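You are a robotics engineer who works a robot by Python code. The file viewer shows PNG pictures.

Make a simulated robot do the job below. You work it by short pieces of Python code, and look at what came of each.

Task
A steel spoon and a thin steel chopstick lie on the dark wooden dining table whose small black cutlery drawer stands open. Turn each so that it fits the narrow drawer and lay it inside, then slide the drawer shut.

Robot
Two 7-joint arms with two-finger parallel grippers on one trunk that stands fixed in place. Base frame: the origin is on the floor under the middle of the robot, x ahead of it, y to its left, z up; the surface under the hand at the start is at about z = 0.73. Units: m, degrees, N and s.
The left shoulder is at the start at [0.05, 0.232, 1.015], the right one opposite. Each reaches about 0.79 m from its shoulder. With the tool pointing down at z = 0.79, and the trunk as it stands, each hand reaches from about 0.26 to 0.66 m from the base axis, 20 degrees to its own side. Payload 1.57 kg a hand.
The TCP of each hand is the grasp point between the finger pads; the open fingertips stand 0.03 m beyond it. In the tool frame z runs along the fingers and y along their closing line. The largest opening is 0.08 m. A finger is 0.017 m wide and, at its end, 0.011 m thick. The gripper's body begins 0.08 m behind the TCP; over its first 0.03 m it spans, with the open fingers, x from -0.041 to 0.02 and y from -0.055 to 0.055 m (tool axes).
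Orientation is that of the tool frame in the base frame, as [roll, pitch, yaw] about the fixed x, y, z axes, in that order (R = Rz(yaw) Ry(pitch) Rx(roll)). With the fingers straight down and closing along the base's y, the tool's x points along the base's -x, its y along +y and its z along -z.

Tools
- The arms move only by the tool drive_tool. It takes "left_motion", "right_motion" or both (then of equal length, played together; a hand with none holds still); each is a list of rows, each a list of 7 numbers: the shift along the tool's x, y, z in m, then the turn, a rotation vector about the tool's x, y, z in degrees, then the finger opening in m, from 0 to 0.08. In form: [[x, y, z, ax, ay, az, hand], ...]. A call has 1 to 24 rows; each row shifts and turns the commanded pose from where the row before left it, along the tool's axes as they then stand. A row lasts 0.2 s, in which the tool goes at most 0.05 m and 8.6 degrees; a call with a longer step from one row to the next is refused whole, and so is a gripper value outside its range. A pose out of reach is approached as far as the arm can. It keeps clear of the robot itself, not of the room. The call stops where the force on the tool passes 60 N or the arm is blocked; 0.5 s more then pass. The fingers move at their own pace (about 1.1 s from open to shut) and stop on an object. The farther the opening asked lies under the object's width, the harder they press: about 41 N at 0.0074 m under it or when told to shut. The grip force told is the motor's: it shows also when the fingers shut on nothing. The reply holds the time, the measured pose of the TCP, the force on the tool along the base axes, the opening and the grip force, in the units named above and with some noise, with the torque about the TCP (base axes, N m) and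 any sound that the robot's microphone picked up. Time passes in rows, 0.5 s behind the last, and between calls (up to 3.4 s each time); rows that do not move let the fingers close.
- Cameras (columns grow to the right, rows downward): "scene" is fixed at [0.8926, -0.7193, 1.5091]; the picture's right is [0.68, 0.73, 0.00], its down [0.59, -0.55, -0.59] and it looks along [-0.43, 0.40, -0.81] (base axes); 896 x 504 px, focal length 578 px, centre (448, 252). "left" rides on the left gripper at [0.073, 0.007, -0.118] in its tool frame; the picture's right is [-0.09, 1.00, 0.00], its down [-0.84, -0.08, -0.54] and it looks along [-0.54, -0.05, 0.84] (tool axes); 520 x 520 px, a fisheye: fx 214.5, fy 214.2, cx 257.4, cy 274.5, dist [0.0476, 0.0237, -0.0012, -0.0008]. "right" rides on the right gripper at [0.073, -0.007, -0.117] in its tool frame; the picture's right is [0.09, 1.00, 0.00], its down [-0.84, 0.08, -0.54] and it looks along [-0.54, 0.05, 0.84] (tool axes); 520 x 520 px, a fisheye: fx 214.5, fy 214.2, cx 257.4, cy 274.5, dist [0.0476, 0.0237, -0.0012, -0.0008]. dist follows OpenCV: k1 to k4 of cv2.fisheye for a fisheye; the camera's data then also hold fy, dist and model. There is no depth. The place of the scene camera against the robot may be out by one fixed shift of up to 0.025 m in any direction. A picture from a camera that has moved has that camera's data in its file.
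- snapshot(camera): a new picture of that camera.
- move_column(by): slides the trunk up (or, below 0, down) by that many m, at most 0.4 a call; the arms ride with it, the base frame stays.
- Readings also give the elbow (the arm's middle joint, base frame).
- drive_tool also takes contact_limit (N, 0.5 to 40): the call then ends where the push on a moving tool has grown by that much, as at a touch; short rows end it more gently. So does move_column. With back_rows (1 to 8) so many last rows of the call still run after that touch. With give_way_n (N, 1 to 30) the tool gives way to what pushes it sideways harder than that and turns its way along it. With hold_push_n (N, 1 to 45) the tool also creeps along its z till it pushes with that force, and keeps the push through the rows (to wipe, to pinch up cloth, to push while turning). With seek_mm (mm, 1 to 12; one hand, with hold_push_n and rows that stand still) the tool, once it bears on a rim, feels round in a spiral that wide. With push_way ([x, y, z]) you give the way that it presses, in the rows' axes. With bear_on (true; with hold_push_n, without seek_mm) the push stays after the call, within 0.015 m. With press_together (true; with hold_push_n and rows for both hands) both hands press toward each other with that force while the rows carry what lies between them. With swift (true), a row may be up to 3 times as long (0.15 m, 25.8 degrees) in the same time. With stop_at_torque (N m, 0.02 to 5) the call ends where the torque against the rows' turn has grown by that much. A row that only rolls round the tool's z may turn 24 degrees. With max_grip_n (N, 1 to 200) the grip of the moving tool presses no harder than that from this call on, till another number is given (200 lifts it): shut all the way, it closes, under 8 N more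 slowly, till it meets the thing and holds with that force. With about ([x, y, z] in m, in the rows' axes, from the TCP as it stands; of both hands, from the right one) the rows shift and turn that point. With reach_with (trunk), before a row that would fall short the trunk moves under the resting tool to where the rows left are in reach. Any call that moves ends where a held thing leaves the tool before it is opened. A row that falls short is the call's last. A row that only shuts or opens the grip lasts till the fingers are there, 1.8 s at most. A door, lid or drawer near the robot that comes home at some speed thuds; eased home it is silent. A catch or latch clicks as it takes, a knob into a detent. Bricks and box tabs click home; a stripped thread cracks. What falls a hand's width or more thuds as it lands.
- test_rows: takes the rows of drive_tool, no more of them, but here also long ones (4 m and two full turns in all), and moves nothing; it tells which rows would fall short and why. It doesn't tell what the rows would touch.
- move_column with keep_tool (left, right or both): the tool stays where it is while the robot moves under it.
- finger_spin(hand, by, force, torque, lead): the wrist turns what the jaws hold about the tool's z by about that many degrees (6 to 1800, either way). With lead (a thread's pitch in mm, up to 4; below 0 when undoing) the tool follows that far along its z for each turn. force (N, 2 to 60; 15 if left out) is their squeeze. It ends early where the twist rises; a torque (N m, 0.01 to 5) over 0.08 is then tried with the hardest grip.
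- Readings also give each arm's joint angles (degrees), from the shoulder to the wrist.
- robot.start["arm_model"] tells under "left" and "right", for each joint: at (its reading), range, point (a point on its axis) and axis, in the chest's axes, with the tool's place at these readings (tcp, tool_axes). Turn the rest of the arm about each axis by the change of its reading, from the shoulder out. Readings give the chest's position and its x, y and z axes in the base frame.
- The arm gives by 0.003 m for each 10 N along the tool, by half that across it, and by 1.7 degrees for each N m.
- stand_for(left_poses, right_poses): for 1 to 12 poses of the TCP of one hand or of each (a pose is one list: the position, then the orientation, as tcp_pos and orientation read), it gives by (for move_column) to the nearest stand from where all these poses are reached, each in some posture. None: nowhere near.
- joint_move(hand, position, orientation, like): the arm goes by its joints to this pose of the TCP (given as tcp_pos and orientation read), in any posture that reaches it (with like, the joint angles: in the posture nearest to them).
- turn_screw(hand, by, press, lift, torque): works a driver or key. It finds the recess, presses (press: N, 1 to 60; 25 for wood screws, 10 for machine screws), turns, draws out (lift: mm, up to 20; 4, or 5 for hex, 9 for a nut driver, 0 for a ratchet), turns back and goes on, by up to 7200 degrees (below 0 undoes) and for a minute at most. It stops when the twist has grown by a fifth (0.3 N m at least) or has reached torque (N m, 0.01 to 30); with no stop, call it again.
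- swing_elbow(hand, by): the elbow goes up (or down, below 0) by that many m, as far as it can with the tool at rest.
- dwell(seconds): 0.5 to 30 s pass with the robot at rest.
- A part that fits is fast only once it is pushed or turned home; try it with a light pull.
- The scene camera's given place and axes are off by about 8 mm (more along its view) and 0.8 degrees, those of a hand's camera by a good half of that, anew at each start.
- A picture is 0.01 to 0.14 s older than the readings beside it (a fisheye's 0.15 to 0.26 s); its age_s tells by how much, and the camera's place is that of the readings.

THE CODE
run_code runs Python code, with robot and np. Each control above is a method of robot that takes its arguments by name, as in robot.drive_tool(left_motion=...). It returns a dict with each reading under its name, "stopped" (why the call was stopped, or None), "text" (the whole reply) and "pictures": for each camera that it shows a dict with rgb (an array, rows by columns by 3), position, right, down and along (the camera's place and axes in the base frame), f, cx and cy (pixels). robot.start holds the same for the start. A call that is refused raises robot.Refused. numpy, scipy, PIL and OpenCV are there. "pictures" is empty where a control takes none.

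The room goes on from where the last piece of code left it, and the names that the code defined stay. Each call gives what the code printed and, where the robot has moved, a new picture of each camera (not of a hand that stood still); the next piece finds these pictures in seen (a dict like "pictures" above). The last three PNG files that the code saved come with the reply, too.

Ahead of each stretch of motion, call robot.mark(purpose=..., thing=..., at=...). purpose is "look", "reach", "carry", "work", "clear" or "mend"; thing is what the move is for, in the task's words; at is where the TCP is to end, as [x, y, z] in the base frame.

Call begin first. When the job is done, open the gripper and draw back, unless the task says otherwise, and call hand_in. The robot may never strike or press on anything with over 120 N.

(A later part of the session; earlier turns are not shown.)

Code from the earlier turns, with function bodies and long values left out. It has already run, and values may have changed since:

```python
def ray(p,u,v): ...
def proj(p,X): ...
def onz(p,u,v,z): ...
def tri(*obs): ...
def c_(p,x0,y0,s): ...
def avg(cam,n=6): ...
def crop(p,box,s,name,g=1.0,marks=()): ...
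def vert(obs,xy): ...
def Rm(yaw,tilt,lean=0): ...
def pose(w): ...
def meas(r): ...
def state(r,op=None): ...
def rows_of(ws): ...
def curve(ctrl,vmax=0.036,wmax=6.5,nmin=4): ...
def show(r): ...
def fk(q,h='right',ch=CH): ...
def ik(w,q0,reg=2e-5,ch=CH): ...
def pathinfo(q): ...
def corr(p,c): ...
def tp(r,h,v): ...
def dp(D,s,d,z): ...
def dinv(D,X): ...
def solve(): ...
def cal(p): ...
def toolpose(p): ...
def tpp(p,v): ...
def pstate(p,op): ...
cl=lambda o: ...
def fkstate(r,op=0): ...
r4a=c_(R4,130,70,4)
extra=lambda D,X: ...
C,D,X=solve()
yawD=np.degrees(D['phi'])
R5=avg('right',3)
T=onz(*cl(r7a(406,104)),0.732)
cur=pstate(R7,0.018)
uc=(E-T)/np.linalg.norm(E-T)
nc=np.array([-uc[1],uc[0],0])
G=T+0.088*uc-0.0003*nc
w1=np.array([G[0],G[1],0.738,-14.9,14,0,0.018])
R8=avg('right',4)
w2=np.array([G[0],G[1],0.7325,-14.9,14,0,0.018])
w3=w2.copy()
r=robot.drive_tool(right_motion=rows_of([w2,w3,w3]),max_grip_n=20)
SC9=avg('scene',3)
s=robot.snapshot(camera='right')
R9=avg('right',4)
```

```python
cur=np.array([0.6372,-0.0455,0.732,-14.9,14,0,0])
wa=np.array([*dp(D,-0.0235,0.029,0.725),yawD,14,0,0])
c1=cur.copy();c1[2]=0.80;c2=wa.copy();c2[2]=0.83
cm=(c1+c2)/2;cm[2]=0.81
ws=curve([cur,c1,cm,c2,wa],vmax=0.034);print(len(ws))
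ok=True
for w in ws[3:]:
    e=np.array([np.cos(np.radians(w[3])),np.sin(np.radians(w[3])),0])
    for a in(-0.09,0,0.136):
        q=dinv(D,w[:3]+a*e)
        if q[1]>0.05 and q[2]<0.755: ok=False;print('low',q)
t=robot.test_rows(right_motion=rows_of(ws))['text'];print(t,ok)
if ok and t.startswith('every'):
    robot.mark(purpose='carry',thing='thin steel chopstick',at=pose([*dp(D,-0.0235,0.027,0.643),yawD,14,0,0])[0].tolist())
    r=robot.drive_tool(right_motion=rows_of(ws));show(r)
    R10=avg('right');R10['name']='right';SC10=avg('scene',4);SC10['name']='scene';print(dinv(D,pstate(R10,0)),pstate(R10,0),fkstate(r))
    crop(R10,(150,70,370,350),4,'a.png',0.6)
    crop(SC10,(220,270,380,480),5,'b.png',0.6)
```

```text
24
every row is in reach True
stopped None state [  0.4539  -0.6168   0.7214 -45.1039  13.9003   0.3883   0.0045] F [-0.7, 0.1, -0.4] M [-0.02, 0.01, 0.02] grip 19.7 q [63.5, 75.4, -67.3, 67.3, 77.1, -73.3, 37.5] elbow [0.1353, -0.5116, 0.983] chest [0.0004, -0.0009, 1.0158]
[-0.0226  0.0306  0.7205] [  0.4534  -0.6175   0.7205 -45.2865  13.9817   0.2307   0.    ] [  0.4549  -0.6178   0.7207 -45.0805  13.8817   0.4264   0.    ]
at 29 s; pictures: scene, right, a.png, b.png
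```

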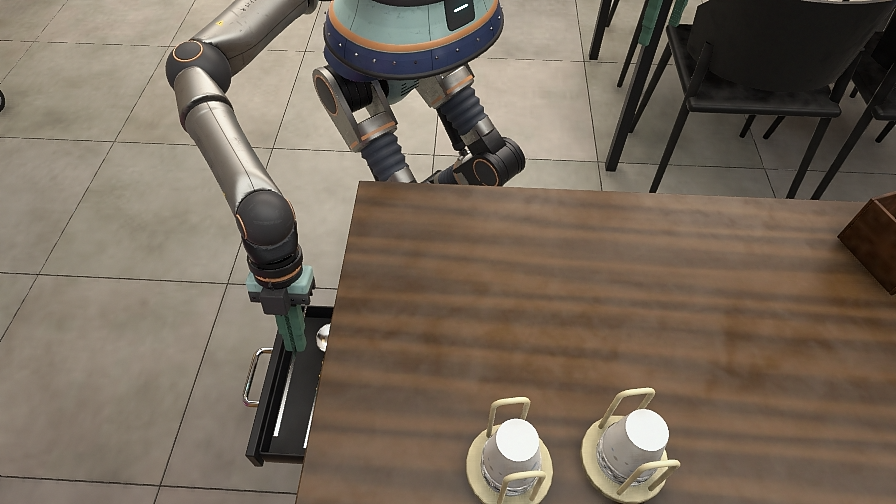

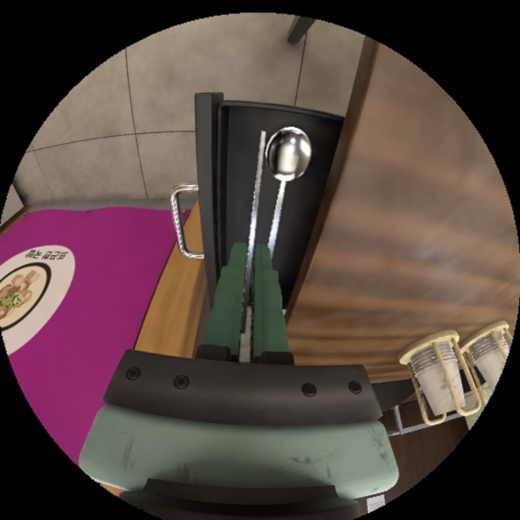

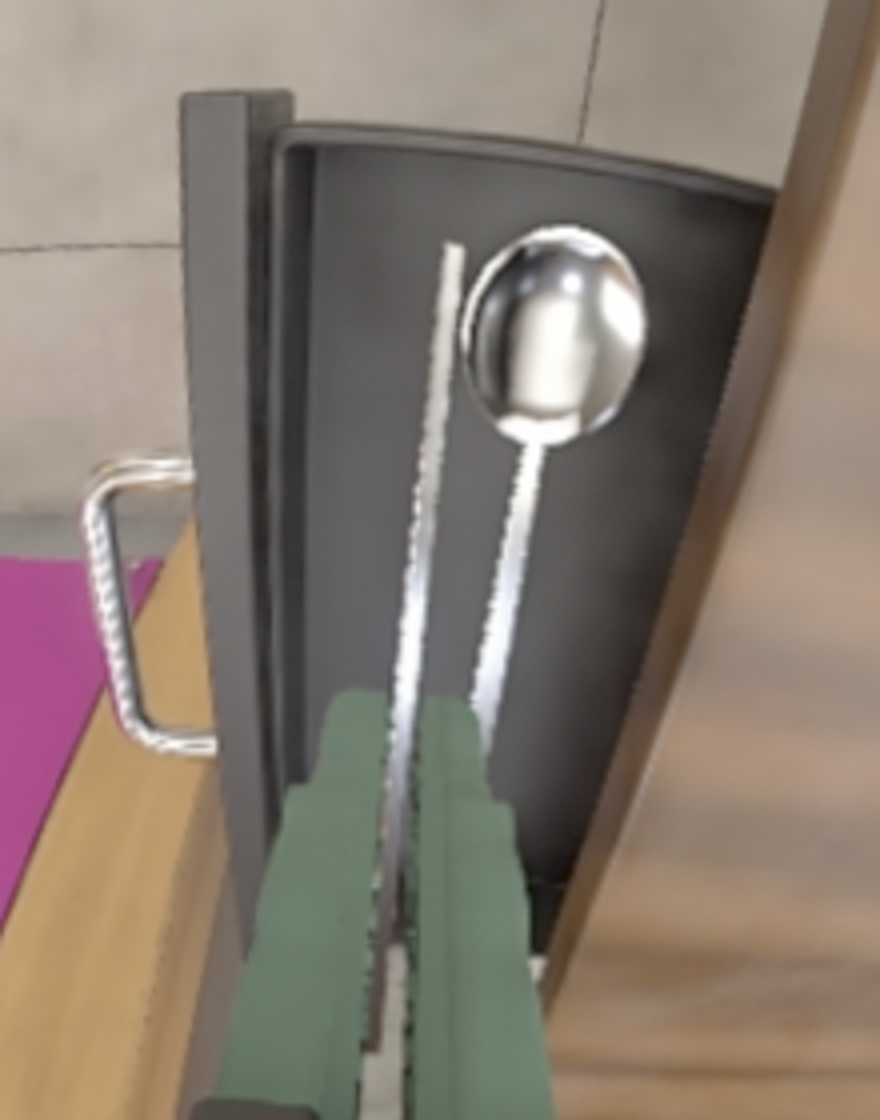

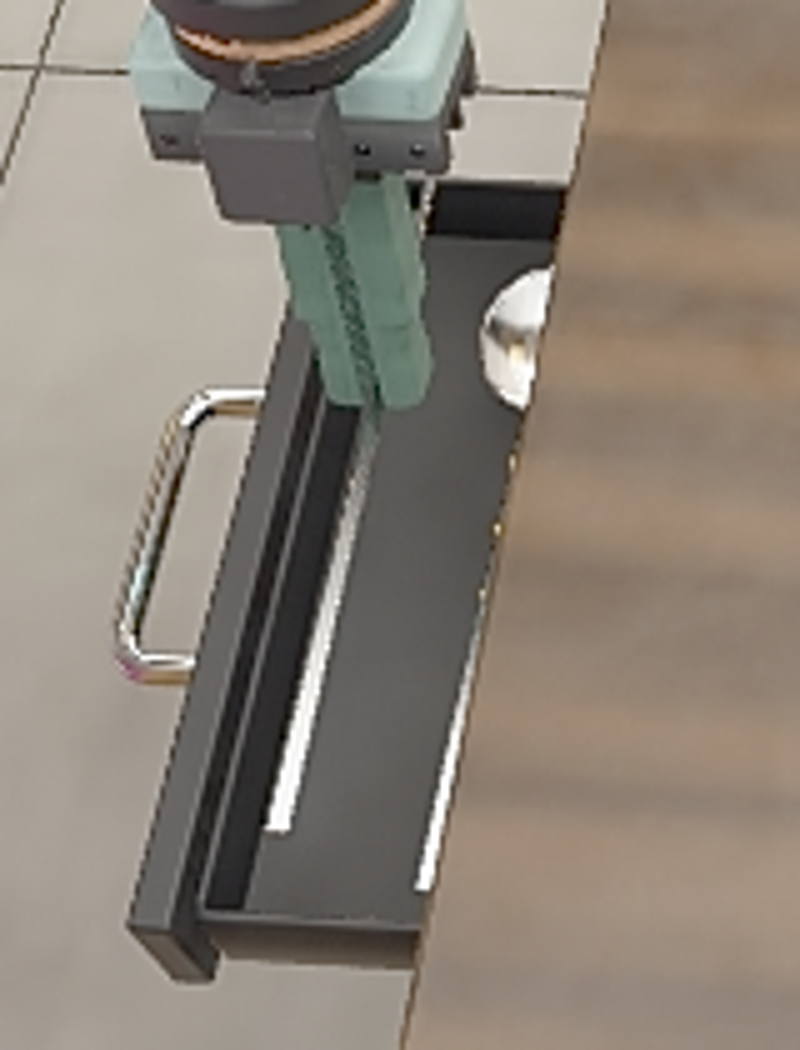

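```python
ra10=c_(R10,150,70,4);s10=c_(SC10,220,270,5)
for nm,o in(('end',[ra10(373,1053),s10(278,832)]),('tip',[ra10(455,243),s10(430,177)])):
    Y,e=tri(*map(cl,o));print(nm,dinv(D,Y),e,[dinv(D,onz(*cl(a),0.721)) for a in o])
print('near wall',dinv(D,onz(*cl(ra10(455,152)),D['zt'])),dinv(D,onz(*cl(ra10(284,143)),D['zt'])),dinv(D,onz(*cl(ra10(316,150)),D['zf'])),dinv(D,onz(*cl(s10(500,186)),D['zt'])))
print('far wall',dinv(D,onz(*cl(s10(300,914)),D['zt'])),dinv(D,onz(*cl(ra10(542,882)),D['zf'])))
print('bowl edge',dinv(D,onz(*cl(ra10(462,330)),0.647)),dinv(D,onz(*cl(s10(479,345)),0.647)))
```

```text
end [0.1117 0.0301 0.7195] [0.0, 0.0] [array([0.1089, 0.03  , 0.721 ]), array([0.1122, 0.0305, 0.721 ])]
tip [-0.1068  0.0278  0.7019] [0.0035, 0.0035] [array([-0.1113,  0.0305,  0.721 ]), array([-0.0943,  0.0305,  0.721 ])]
near wall [-0.1204  0.0299  0.6726] [-0.12   -0.0007  0.6726] [-0.1166  0.001   0.6404] [-0.1206  0.0394  0.6726]
far wall [0.1194 0.0271 0.6726] [0.117  0.09   0.6404]
bowl edge [-0.08   0.036  0.647] [-0.0748  0.0365  0.647 ]
at 29 s; pictures: none, as the robot has not moved
```

```python
cur=np.array([*dp(D,-0.0226,0.0305,0.7208),yawD,14,0,0])
wb=np.array([*dp(D,-0.0228,0.027,0.650),yawD,14,0,0]);wc=wb.copy();wc[2]=0.638
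robot.mark(purpose='carry',thing='thin steel chopstick',at=pose([*wc[:2],0.643,*wc[3:]])[0].tolist())
r=robot.drive_tool(right_motion=rows_of(curve([cur,wb],vmax=0.012)));show(r)
if r['stopped'] is None and abs(r['right_wrist_force'][2])<2.5:
    r=robot.drive_tool(right_motion=rows_of(np.linspace(wb,wc,9)),contact_limit=2);show(r)
R11=avg('right',3);R11['name']='right';SC11=avg('scene',3);SC11['name']='scene';print(dinv(D,pstate(R11,0)),dinv(D,fkstate(r)))
crop(R11,(130,60,410,350),4,'a.png',0.6)
crop(SC11,(220,280,400,480),4,'b.png',0.6)
```

```text
stopped None state [  0.4515  -0.6198   0.6512 -45.1046  13.8003   0.3885   0.0045] F [-1.1, 0.3, 0.3] M [0.0, -0.01, -0.04] grip 19.1 q [58.7, 72.0, -73.5, 61.5, 79.9, -62.2, 36.7] elbow [0.1457, -0.5064, 0.9649] chest [0.0001, -0.0002, 1.0173]
stopped stopped in row 8 (right hand): the force on the tool changed by as much as was asked; the commanded pose now lies on the row's line, as far along as the tool got state [  0.4523  -0.6201   0.6419 -45.2032  14.0003   0.3881   0.0045] F [1.4, 0.3, 0.1] M [-0.04, -0.03, 0.02] grip 19.4 q [57.8, 71.3, -73.6, 60.9, 79.8, -61.1, 36.9] elbow [0.1508, -0.5045, 0.9584] chest [0.0, -0.0002, 1.0173]
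[-0.0218  0.0282  0.6423] [-0.0221  0.0285  0.6438]
at 33 s; pictures: scene, right, a.png, b.png
```

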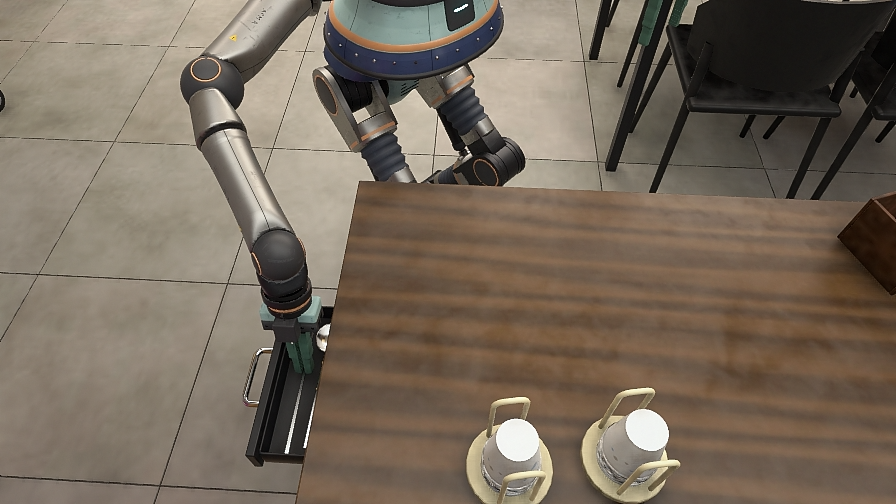

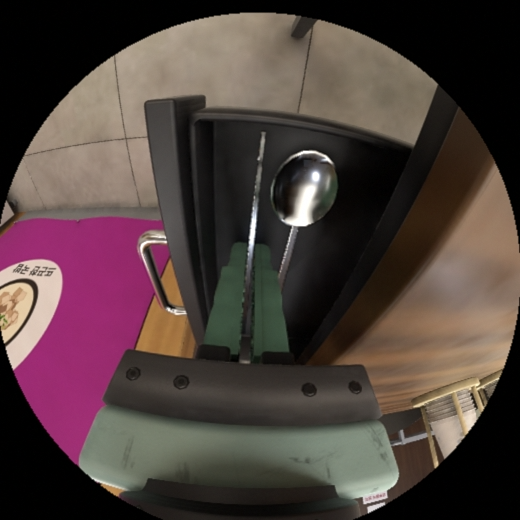

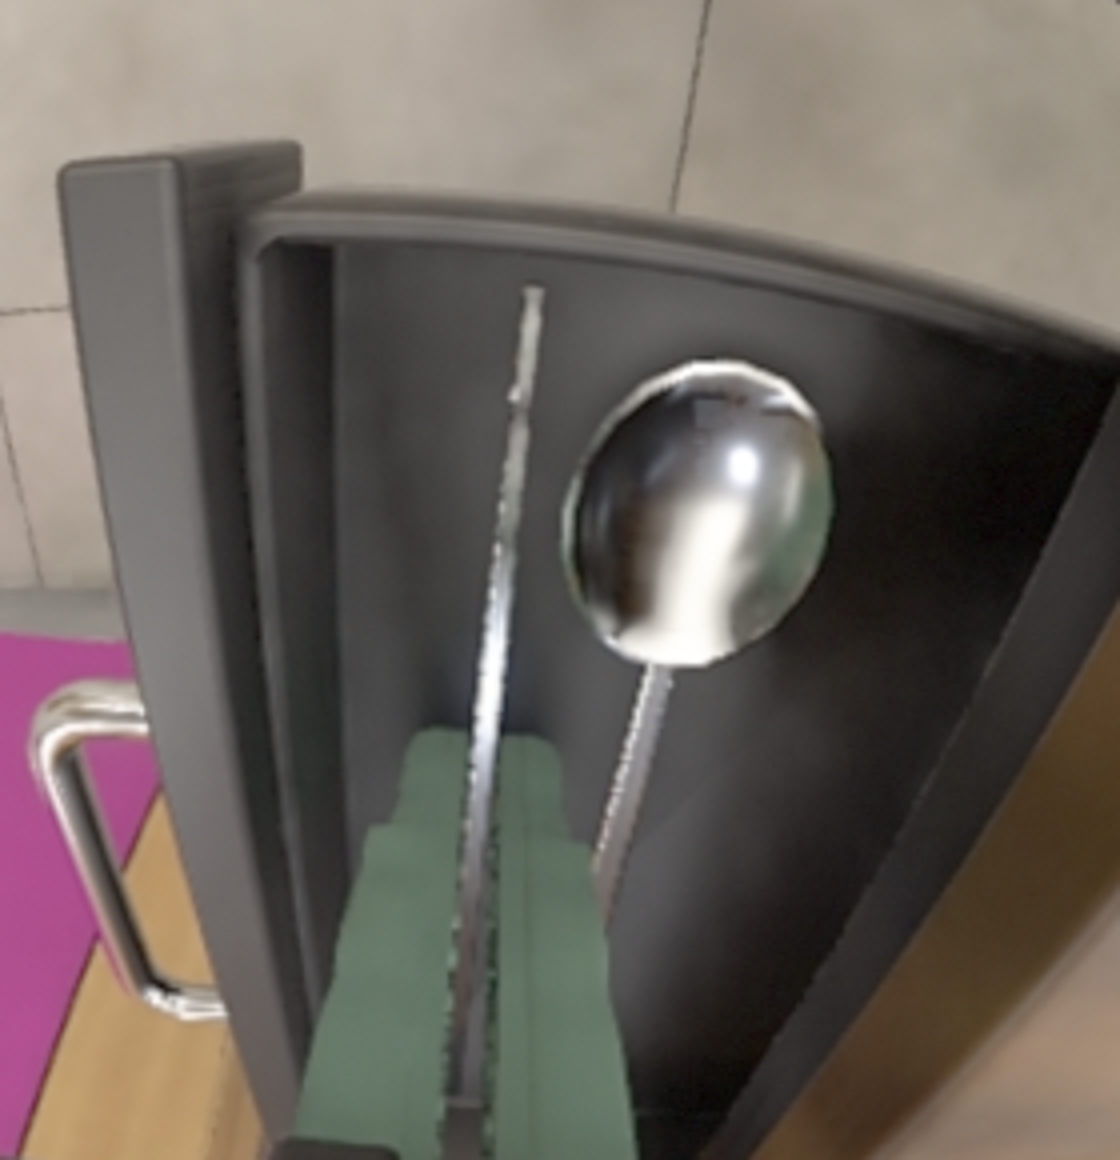

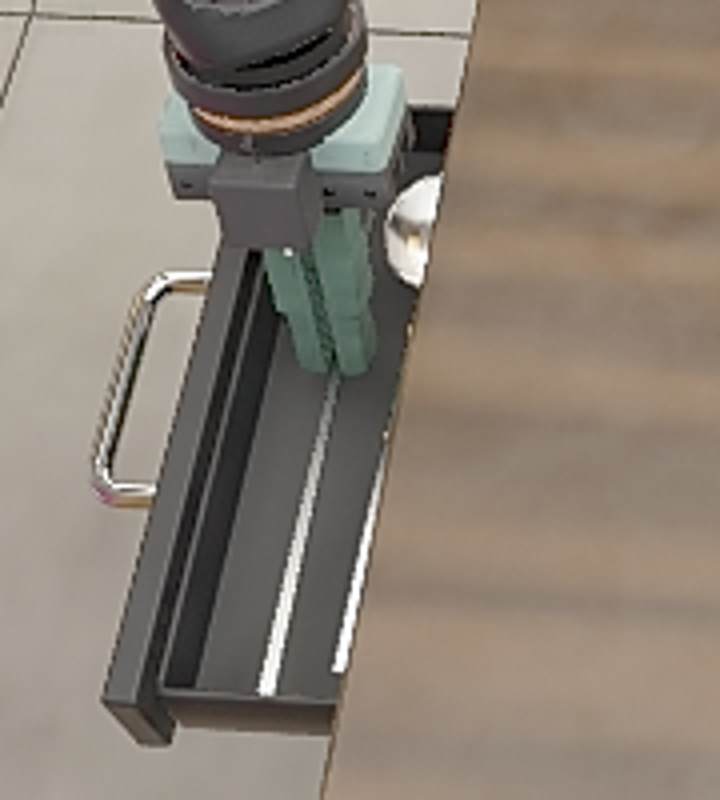

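```python
def plane_dz(o):
    O,v=ray(*cl(o));a=dinv(D,O);b=dinv(D,O+v);return a[1:],(b-a)[1:]/np.linalg.norm((b-a)[1:])
def line_dz(obs):
    A=np.zeros((2,2));b=np.zeros(2)
    for o in obs:
        p,d=plane_dz(o);M=np.eye(2)-np.outer(d,d);A+=M;b+=M@p
    return np.linalg.solve(A,b)
r5=c_(R5,110,60,4);r11=c_(R11,130,60,4)
print('rail lower edge',line_dz([r5(1032,0),r5(980,220),r5(800,800),r11(1115,380),r11(900,810)]))
print('top lower edge',line_dz([r5(1090,0),r5(880,720),r11(1120,610),r11(900,960),r4a(731,0),r4a(590,790)]))
w0=np.array([*dp(D,-0.0222,0.028,0.6425),yawD,14,0,0.013])
wu=np.array([*dp(D,-0.0222,0.028,0.70),yawD,14,0,0.013])
robot.mark(purpose='clear',thing='thin steel chopstick',at=pose(wu)[0].tolist())
r=robot.drive_tool(right_motion=rows_of([w0,w0])+rows_of(curve([w0,wu],vmax=0.02)));show(r)
R12=avg('right',3);R12['name']='right';SC12=avg('scene',3);SC12['name']='scene';print(dinv(D,pstate(R12,0)),dinv(D,fkstate(r)))
crop(R12,(130,60,410,350),4,'a.png',0.6)
crop(SC12,(220,280,400,480),4,'b.png',0.6)
```

```text
rail lower edge [0.0868 0.6832]
top lower edge [0.0751 0.713 ]
stopped None state [  0.4518  -0.6202   0.6991 -45.2032  14.0003   0.3881   0.0136] F [0.1, -0.3, 0.1] M [0.02, 0.01, 0.0] grip 0.1 q [62.7, 75.2, -70.5, 66.2, 78.4, -69.4, 37.4] elbow [0.1374, -0.5114, 0.9795] chest [0.0, -0.0002, 1.0173]
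[-0.0227  0.0279  0.6987] [-0.022   0.0273  0.7012]
at 35 s; pictures: scene, right, a.png, b.png
```

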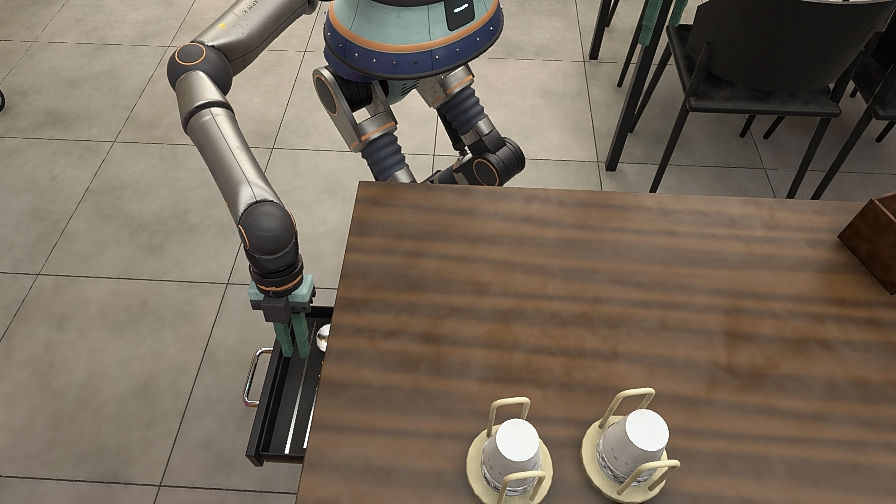

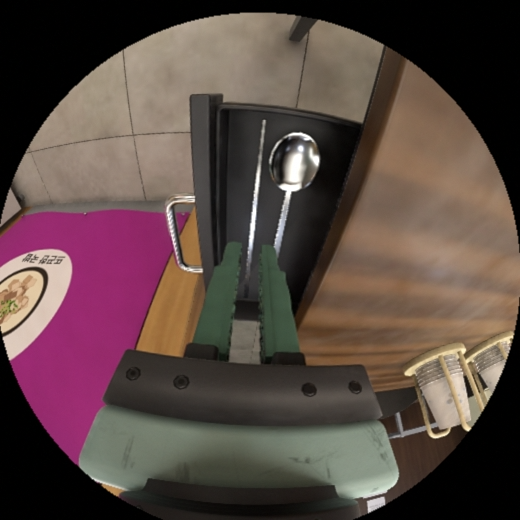

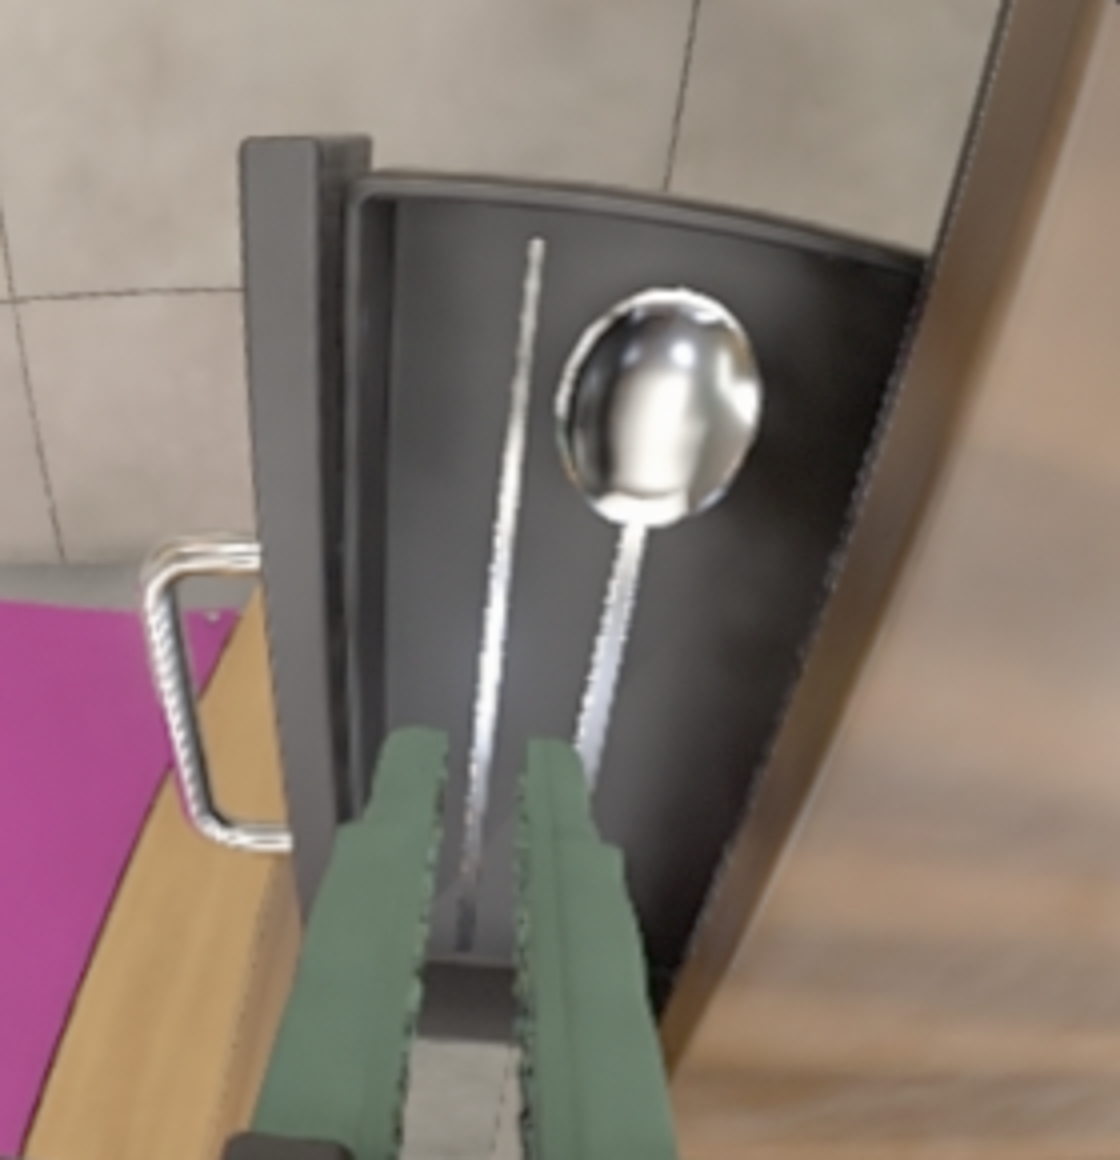

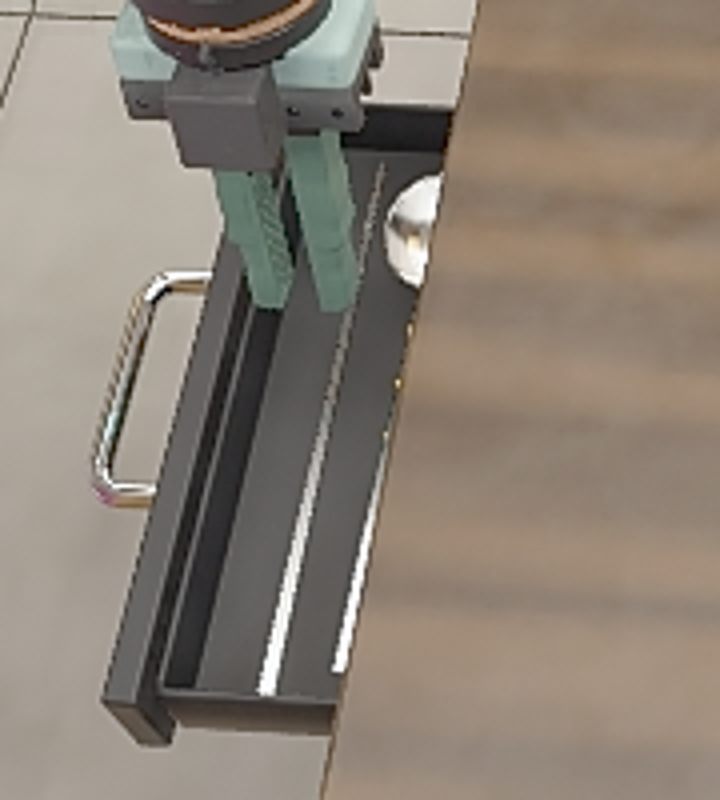

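```python
W=lambda s,d,z,t=14,l=10,o=0.0:np.array([*dp(D,s,d,z),yawD,t,l,o])
wh=W(-0.008,-0.076,0.645)
ws=curve([wu,W(-0.02,0.012,0.72,l=2,o=0),W(-0.010,-0.082,0.72,l=9),wh],vmax=0.026);ws[1:,6]=0
print(np.array([dinv(D,w) for w in ws]))
we=W(-0.008,0.062,0.645)
t=robot.test_rows(right_motion=rows_of(ws)+rows_of([wh,we]))['text'];print(t)
if t.startswith('every'):
    robot.mark(purpose='reach',thing='cutlery drawer',at=pose(wh)[0].tolist())
    r=robot.drive_tool(right_motion=rows_of(ws));show(r)
    R13=avg('right',3);R13['name']='right';print(dinv(D,pstate(R13,0)))
    crop(R13,(170,40,490,350),3,'a.png',0.55)
```

```text
[[-0.0222  0.028   0.7   ]
 [-0.0217  0.0246  0.7037]
 [-0.0204  0.0136  0.7113]
 [-0.018  -0.007   0.7177]
 [-0.0157 -0.0285  0.7199]
 [-0.0133 -0.0499  0.7177]
 [-0.0111 -0.0668  0.7045]
 [-0.0095 -0.0747  0.6839]
 [-0.0085 -0.0767  0.6623]
 [-0.0081 -0.0763  0.6493]
 [-0.008  -0.076   0.645 ]]
every row is in reach
stopped None state [  0.387   -0.7028   0.644  -45.0743  13.7299  10.401    0.    ] F [-0.1, -0.7, 0.0] M [-0.04, 0.0, 0.0] grip 31.7 q [47.9, 78.3, -69.5, 45.2, 109.1, -54.7, 5.5] elbow [0.1123, -0.5162, 0.9669] chest [0.0, -0.0002, 1.0173]
[-0.0098 -0.0751  0.643 ]
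at 38 s; pictures: scene, right, a.png
```

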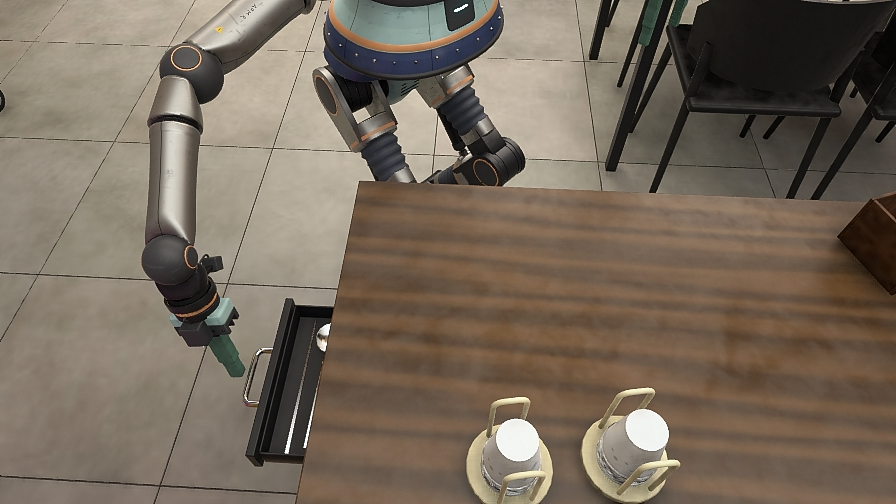

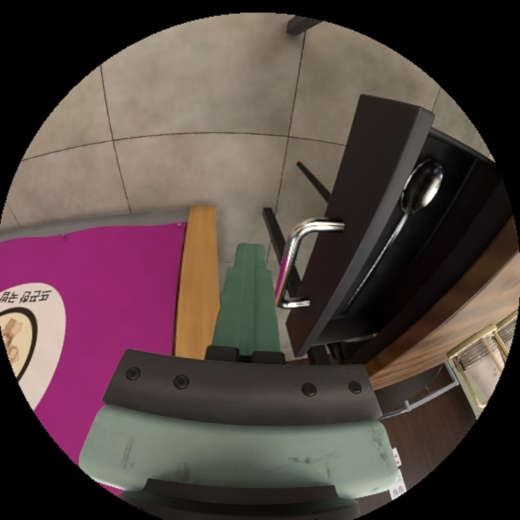

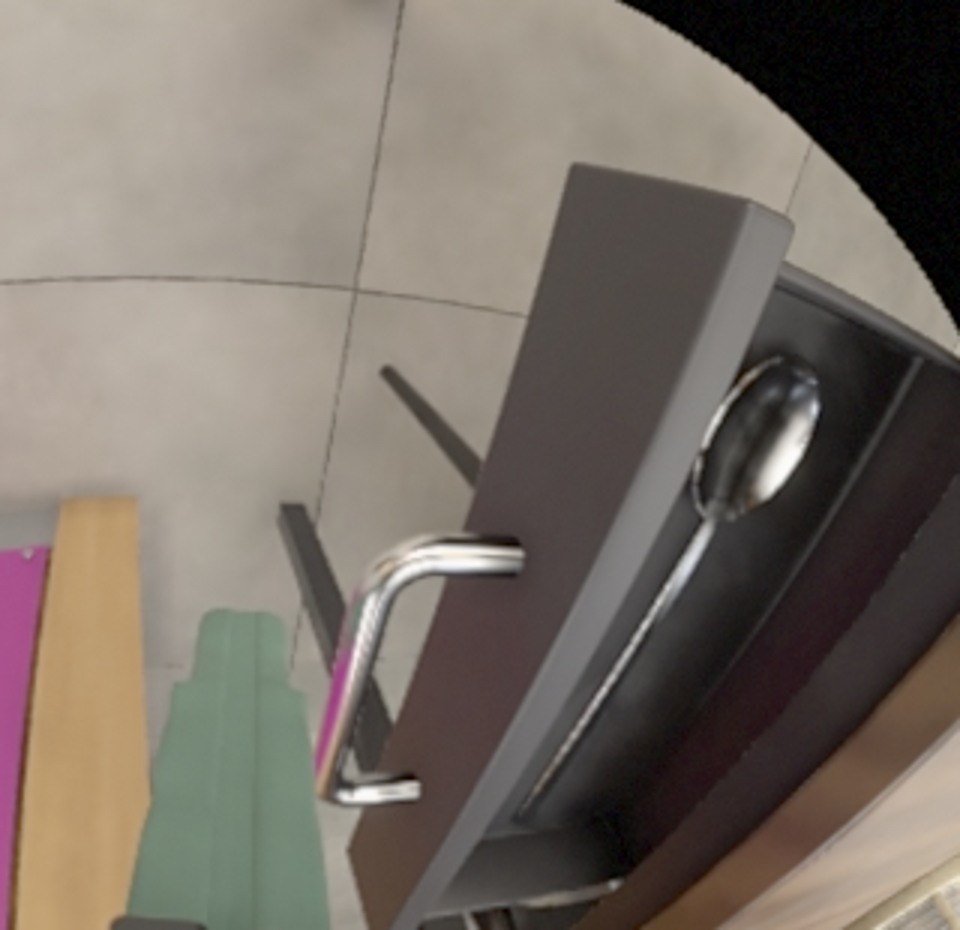

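```python
robot.mark(purpose='work',thing='cutlery drawer',at=pose(W(-0.008,0.04,0.645))[0].tolist())
r=robot.drive_tool(right_motion=rows_of(np.linspace(wh,we,25)),contact_limit=10);show(r);print(r['text'])
R14=avg('right',3);R14['name']='right';SC14=avg('scene',3);SC14['name']='scene';print(dinv(D,pstate(R14,0)),dinv(D,state(r)))
crop(R14,(170,20,490,350),3,'a.png',0.5)
crop(SC14,(220,280,400,480),4,'b.png',0.6)
```

```text
stopped stopped in row 24 (right hand): the force on the tool changed by as much as was asked; the commanded pose now lies on the row's line, as far along as the tool got state [  0.4776  -0.6156   0.6451 -45.3297  13.5058   9.9236   0.    ] F [-2.4, -2.3, -0.5] M [-0.02, 0.06, 0.01] grip 31.7 q [58.7, 69.8, -74.1, 53.7, 92.3, -56.2, 27.9] elbow [0.1533, -0.5036, 0.9588] chest [-0.0001, -0.0004, 1.0176]
clock: 44.0
left_tcp_pos: [0.4542, 0.2017, 0.9203]
left_orientation: [-180.0, 0.0, 180.0]
left_wrist_force: [0.1, -0.4, 0.6]
left_moment: [-0.03, 0.01, 0.02]
left_grip_width: 0.08
left_grip_force: 0.1
left_joint angles: [105.1, 42.3, -88.8, 94.8, -77.7, 100.3, -126.2]
left_elbow: [0.2704, 0.414, 1.0766]
right_tcp_pos: [0.4691, -0.6142, 0.6738]
right_orientation: [169.8, 13.3, 132.3]
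right_wrist_force: [-2.4, -2.3, -0.5]
right_moment: [-0.02, 0.06, 0.01]
right_grip_width: 0.0
right_grip_force: 31.7
right_joint angles: [58.7, 69.8, -74.1, 53.7, 92.3, -56.2, 27.9]
right_elbow: [0.1533, -0.5036, 0.9588]
right joints allow a turn about the tool's z of: [140.0, -200.0]
trunk travel left (down, up): [-0.184, 0.258]
chest position: [-0.0001, -0.0004, 1.0176]
chest axes: [[1.0, 0.0, 0.0001], [0.0, 1.0, 0.0002], [-0.0001, -0.0002, 1.0]]
heard: thud
stopped in row 24 (right hand): the force on the tool changed by as much as was asked; the commanded pose now lies on the row's line, as far along as the tool got
[-0.0081  0.0481  0.6433] [-0.0068  0.049   0.6451]
at 44 s; pictures: scene, right, a.png, b.png
```

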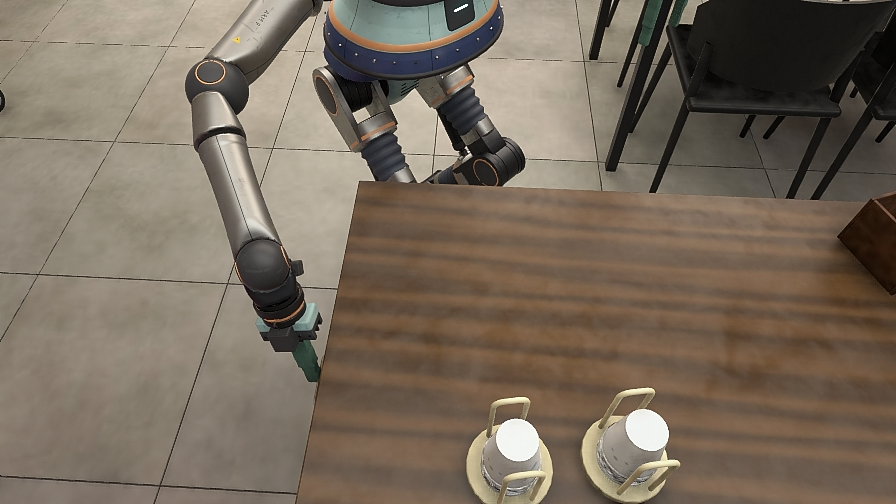

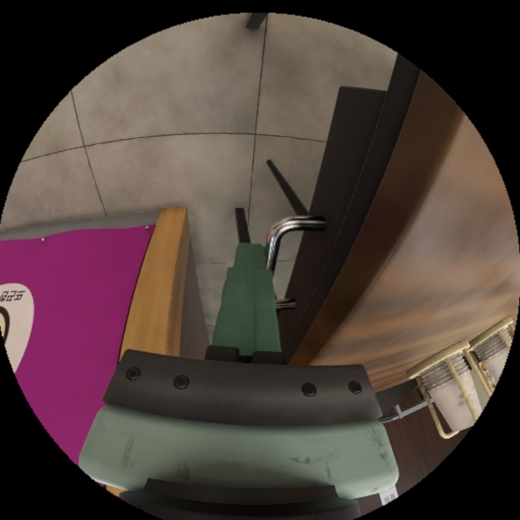

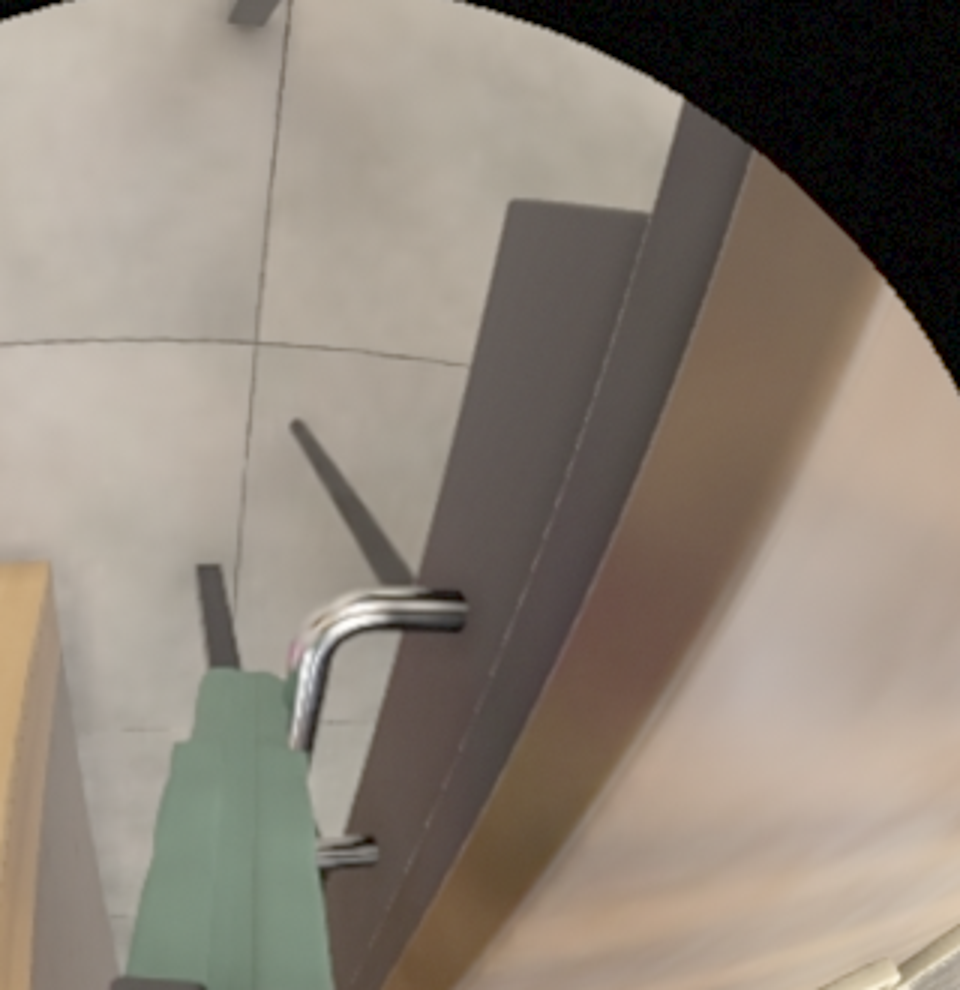

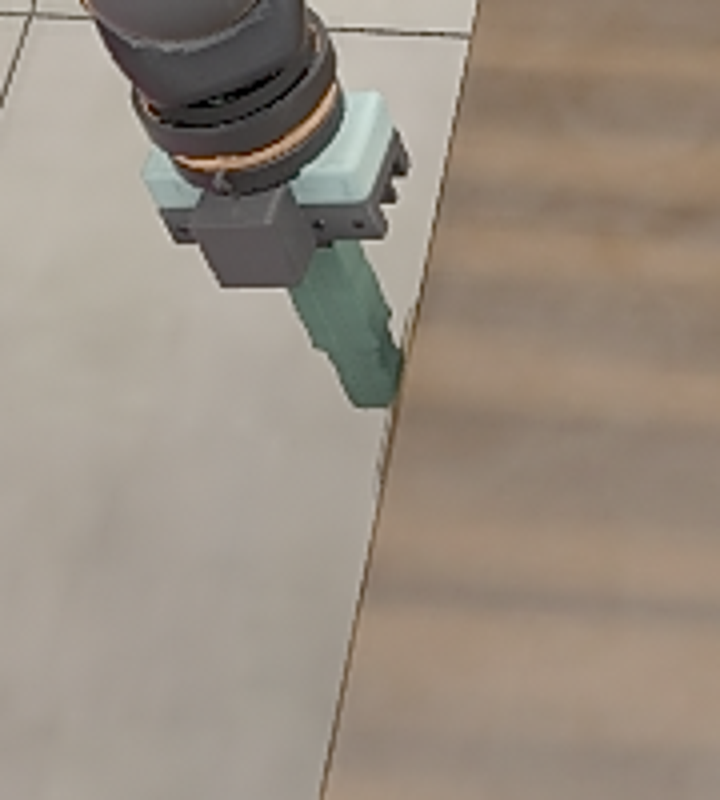

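```python
cur=W(-0.008,0.049,0.645);wf=W(-0.05,-0.07,0.79,t=10,l=5)
ws=curve([cur,W(-0.012,-0.05,0.66),wf],vmax=0.03)
dd=np.array([0.049-dinv(D,w)[1] for w in ws]);ws[:,6]=np.where(dd>0.03,np.clip((dd-0.025)*1.0,0,0.08),0)
robot.mark(purpose='clear',thing='cutlery drawer',at=pose(wf)[0].tolist())
r=robot.drive_tool(right_motion=rows_of(ws));show(r);print([l for l in r['text'].split('\n') if 'heard' in l])
R15=avg('right',4);R15['name']='right'
mk=[dp(D,s*D['h'],-D['d3']+0.109,D['zh']) for s in(-1,1)]+[dp(D,-D['b'],-D['d2']+0.109,D['zb'])]
crop(R15,(200,60,440,340),4,'a.png',0.5,marks=mk)
crop(R15,(0,0,520,520),2,'b.png',0.8)
```

```text
stopped None state [  0.3633  -0.6706   0.7884 -45.3596  10.0437   5.3177   0.0799] F [-0.7, -0.3, 0.4] M [-0.02, -0.01, 0.02] grip 0.1 q [63.6, 91.4, -62.8, 68.5, 91.3, -79.6, 23.0] elbow [0.0652, -0.5248, 1.0195] chest [0.0, -0.0002, 1.0176]
[]
at 46 s; pictures: scene, right, a.png, b.png
```

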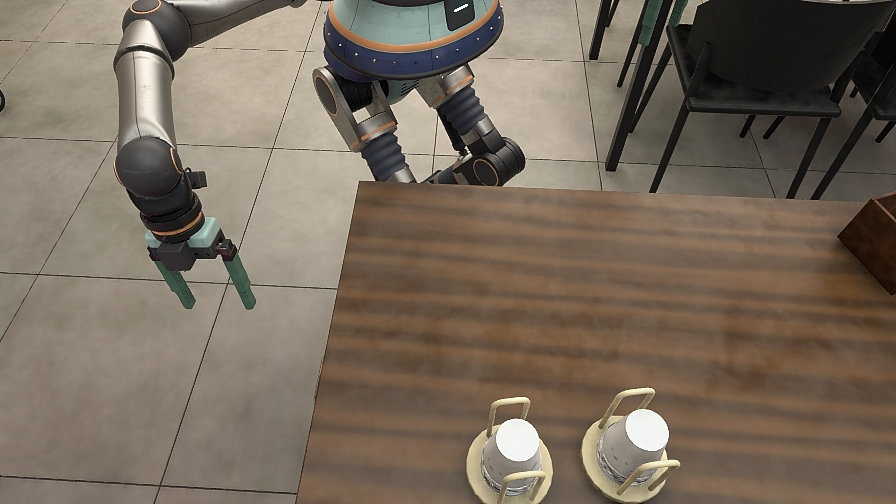

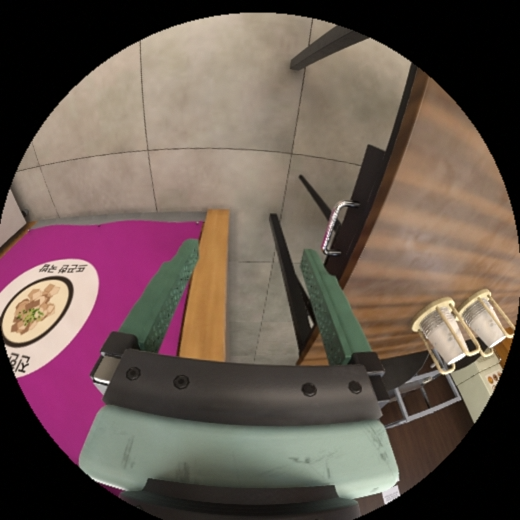

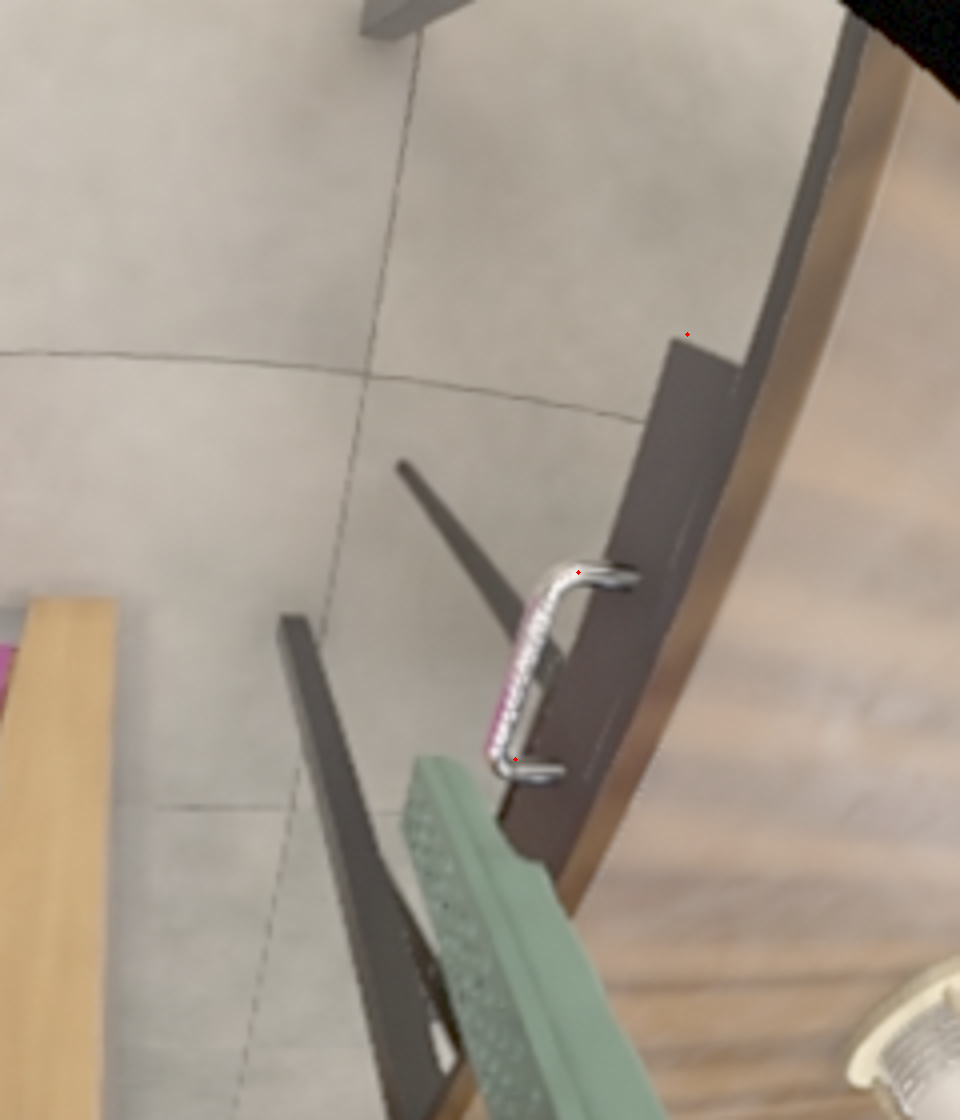

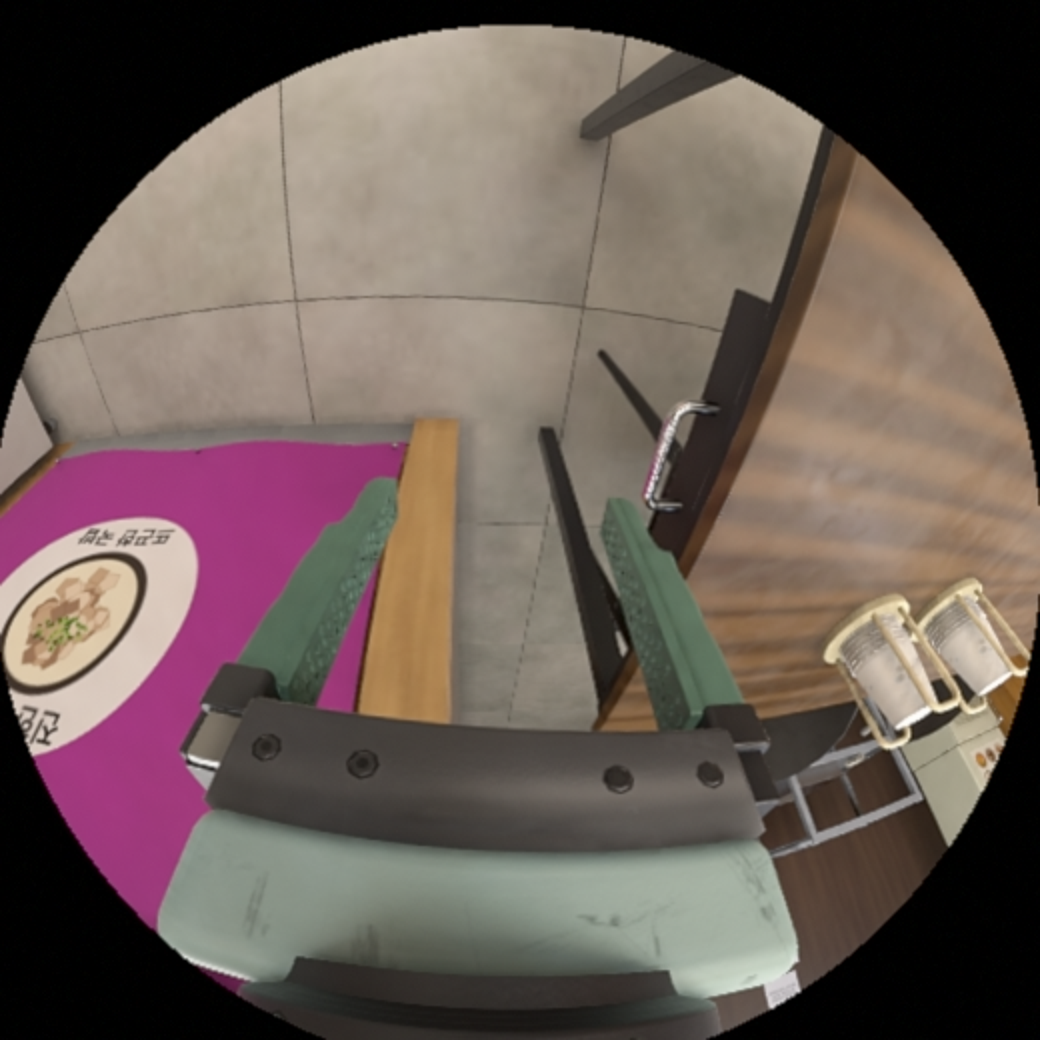

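```python
SC15=avg('scene',4)
a=np.hstack([p['rgb'][335:415,300:340] for p in(SC14,SC15)])
crop({'rgb':a},(0,0,80,80),12,'a.png',0.8)
for p,o in((R14,c_(R14,170,20,3)),):
    print('pushed: front',dinv(D,onz(*cl(o(510,200)),D['zb'])),'rail',dinv(D,onz(*cl(o(652,213)),0.683)))
o=c_(R15,200,60,4);print('now: front',dinv(D,onz(*cl(o(672,338)),D['zb'])),'rail',dinv(D,onz(*cl(o(742,364)),0.683)))
L=avg('left',2);crop(L,(0,0,520,400),2,'b.png',0.8)
```

```text
pushed: front [-0.1281  0.0929  0.6314] rail [-0.1277  0.0878  0.683 ]
now: front [-0.1281  0.0917  0.6314] rail [-0.13   0.086  0.683]
at 46 s; pictures: a.png, b.png
```

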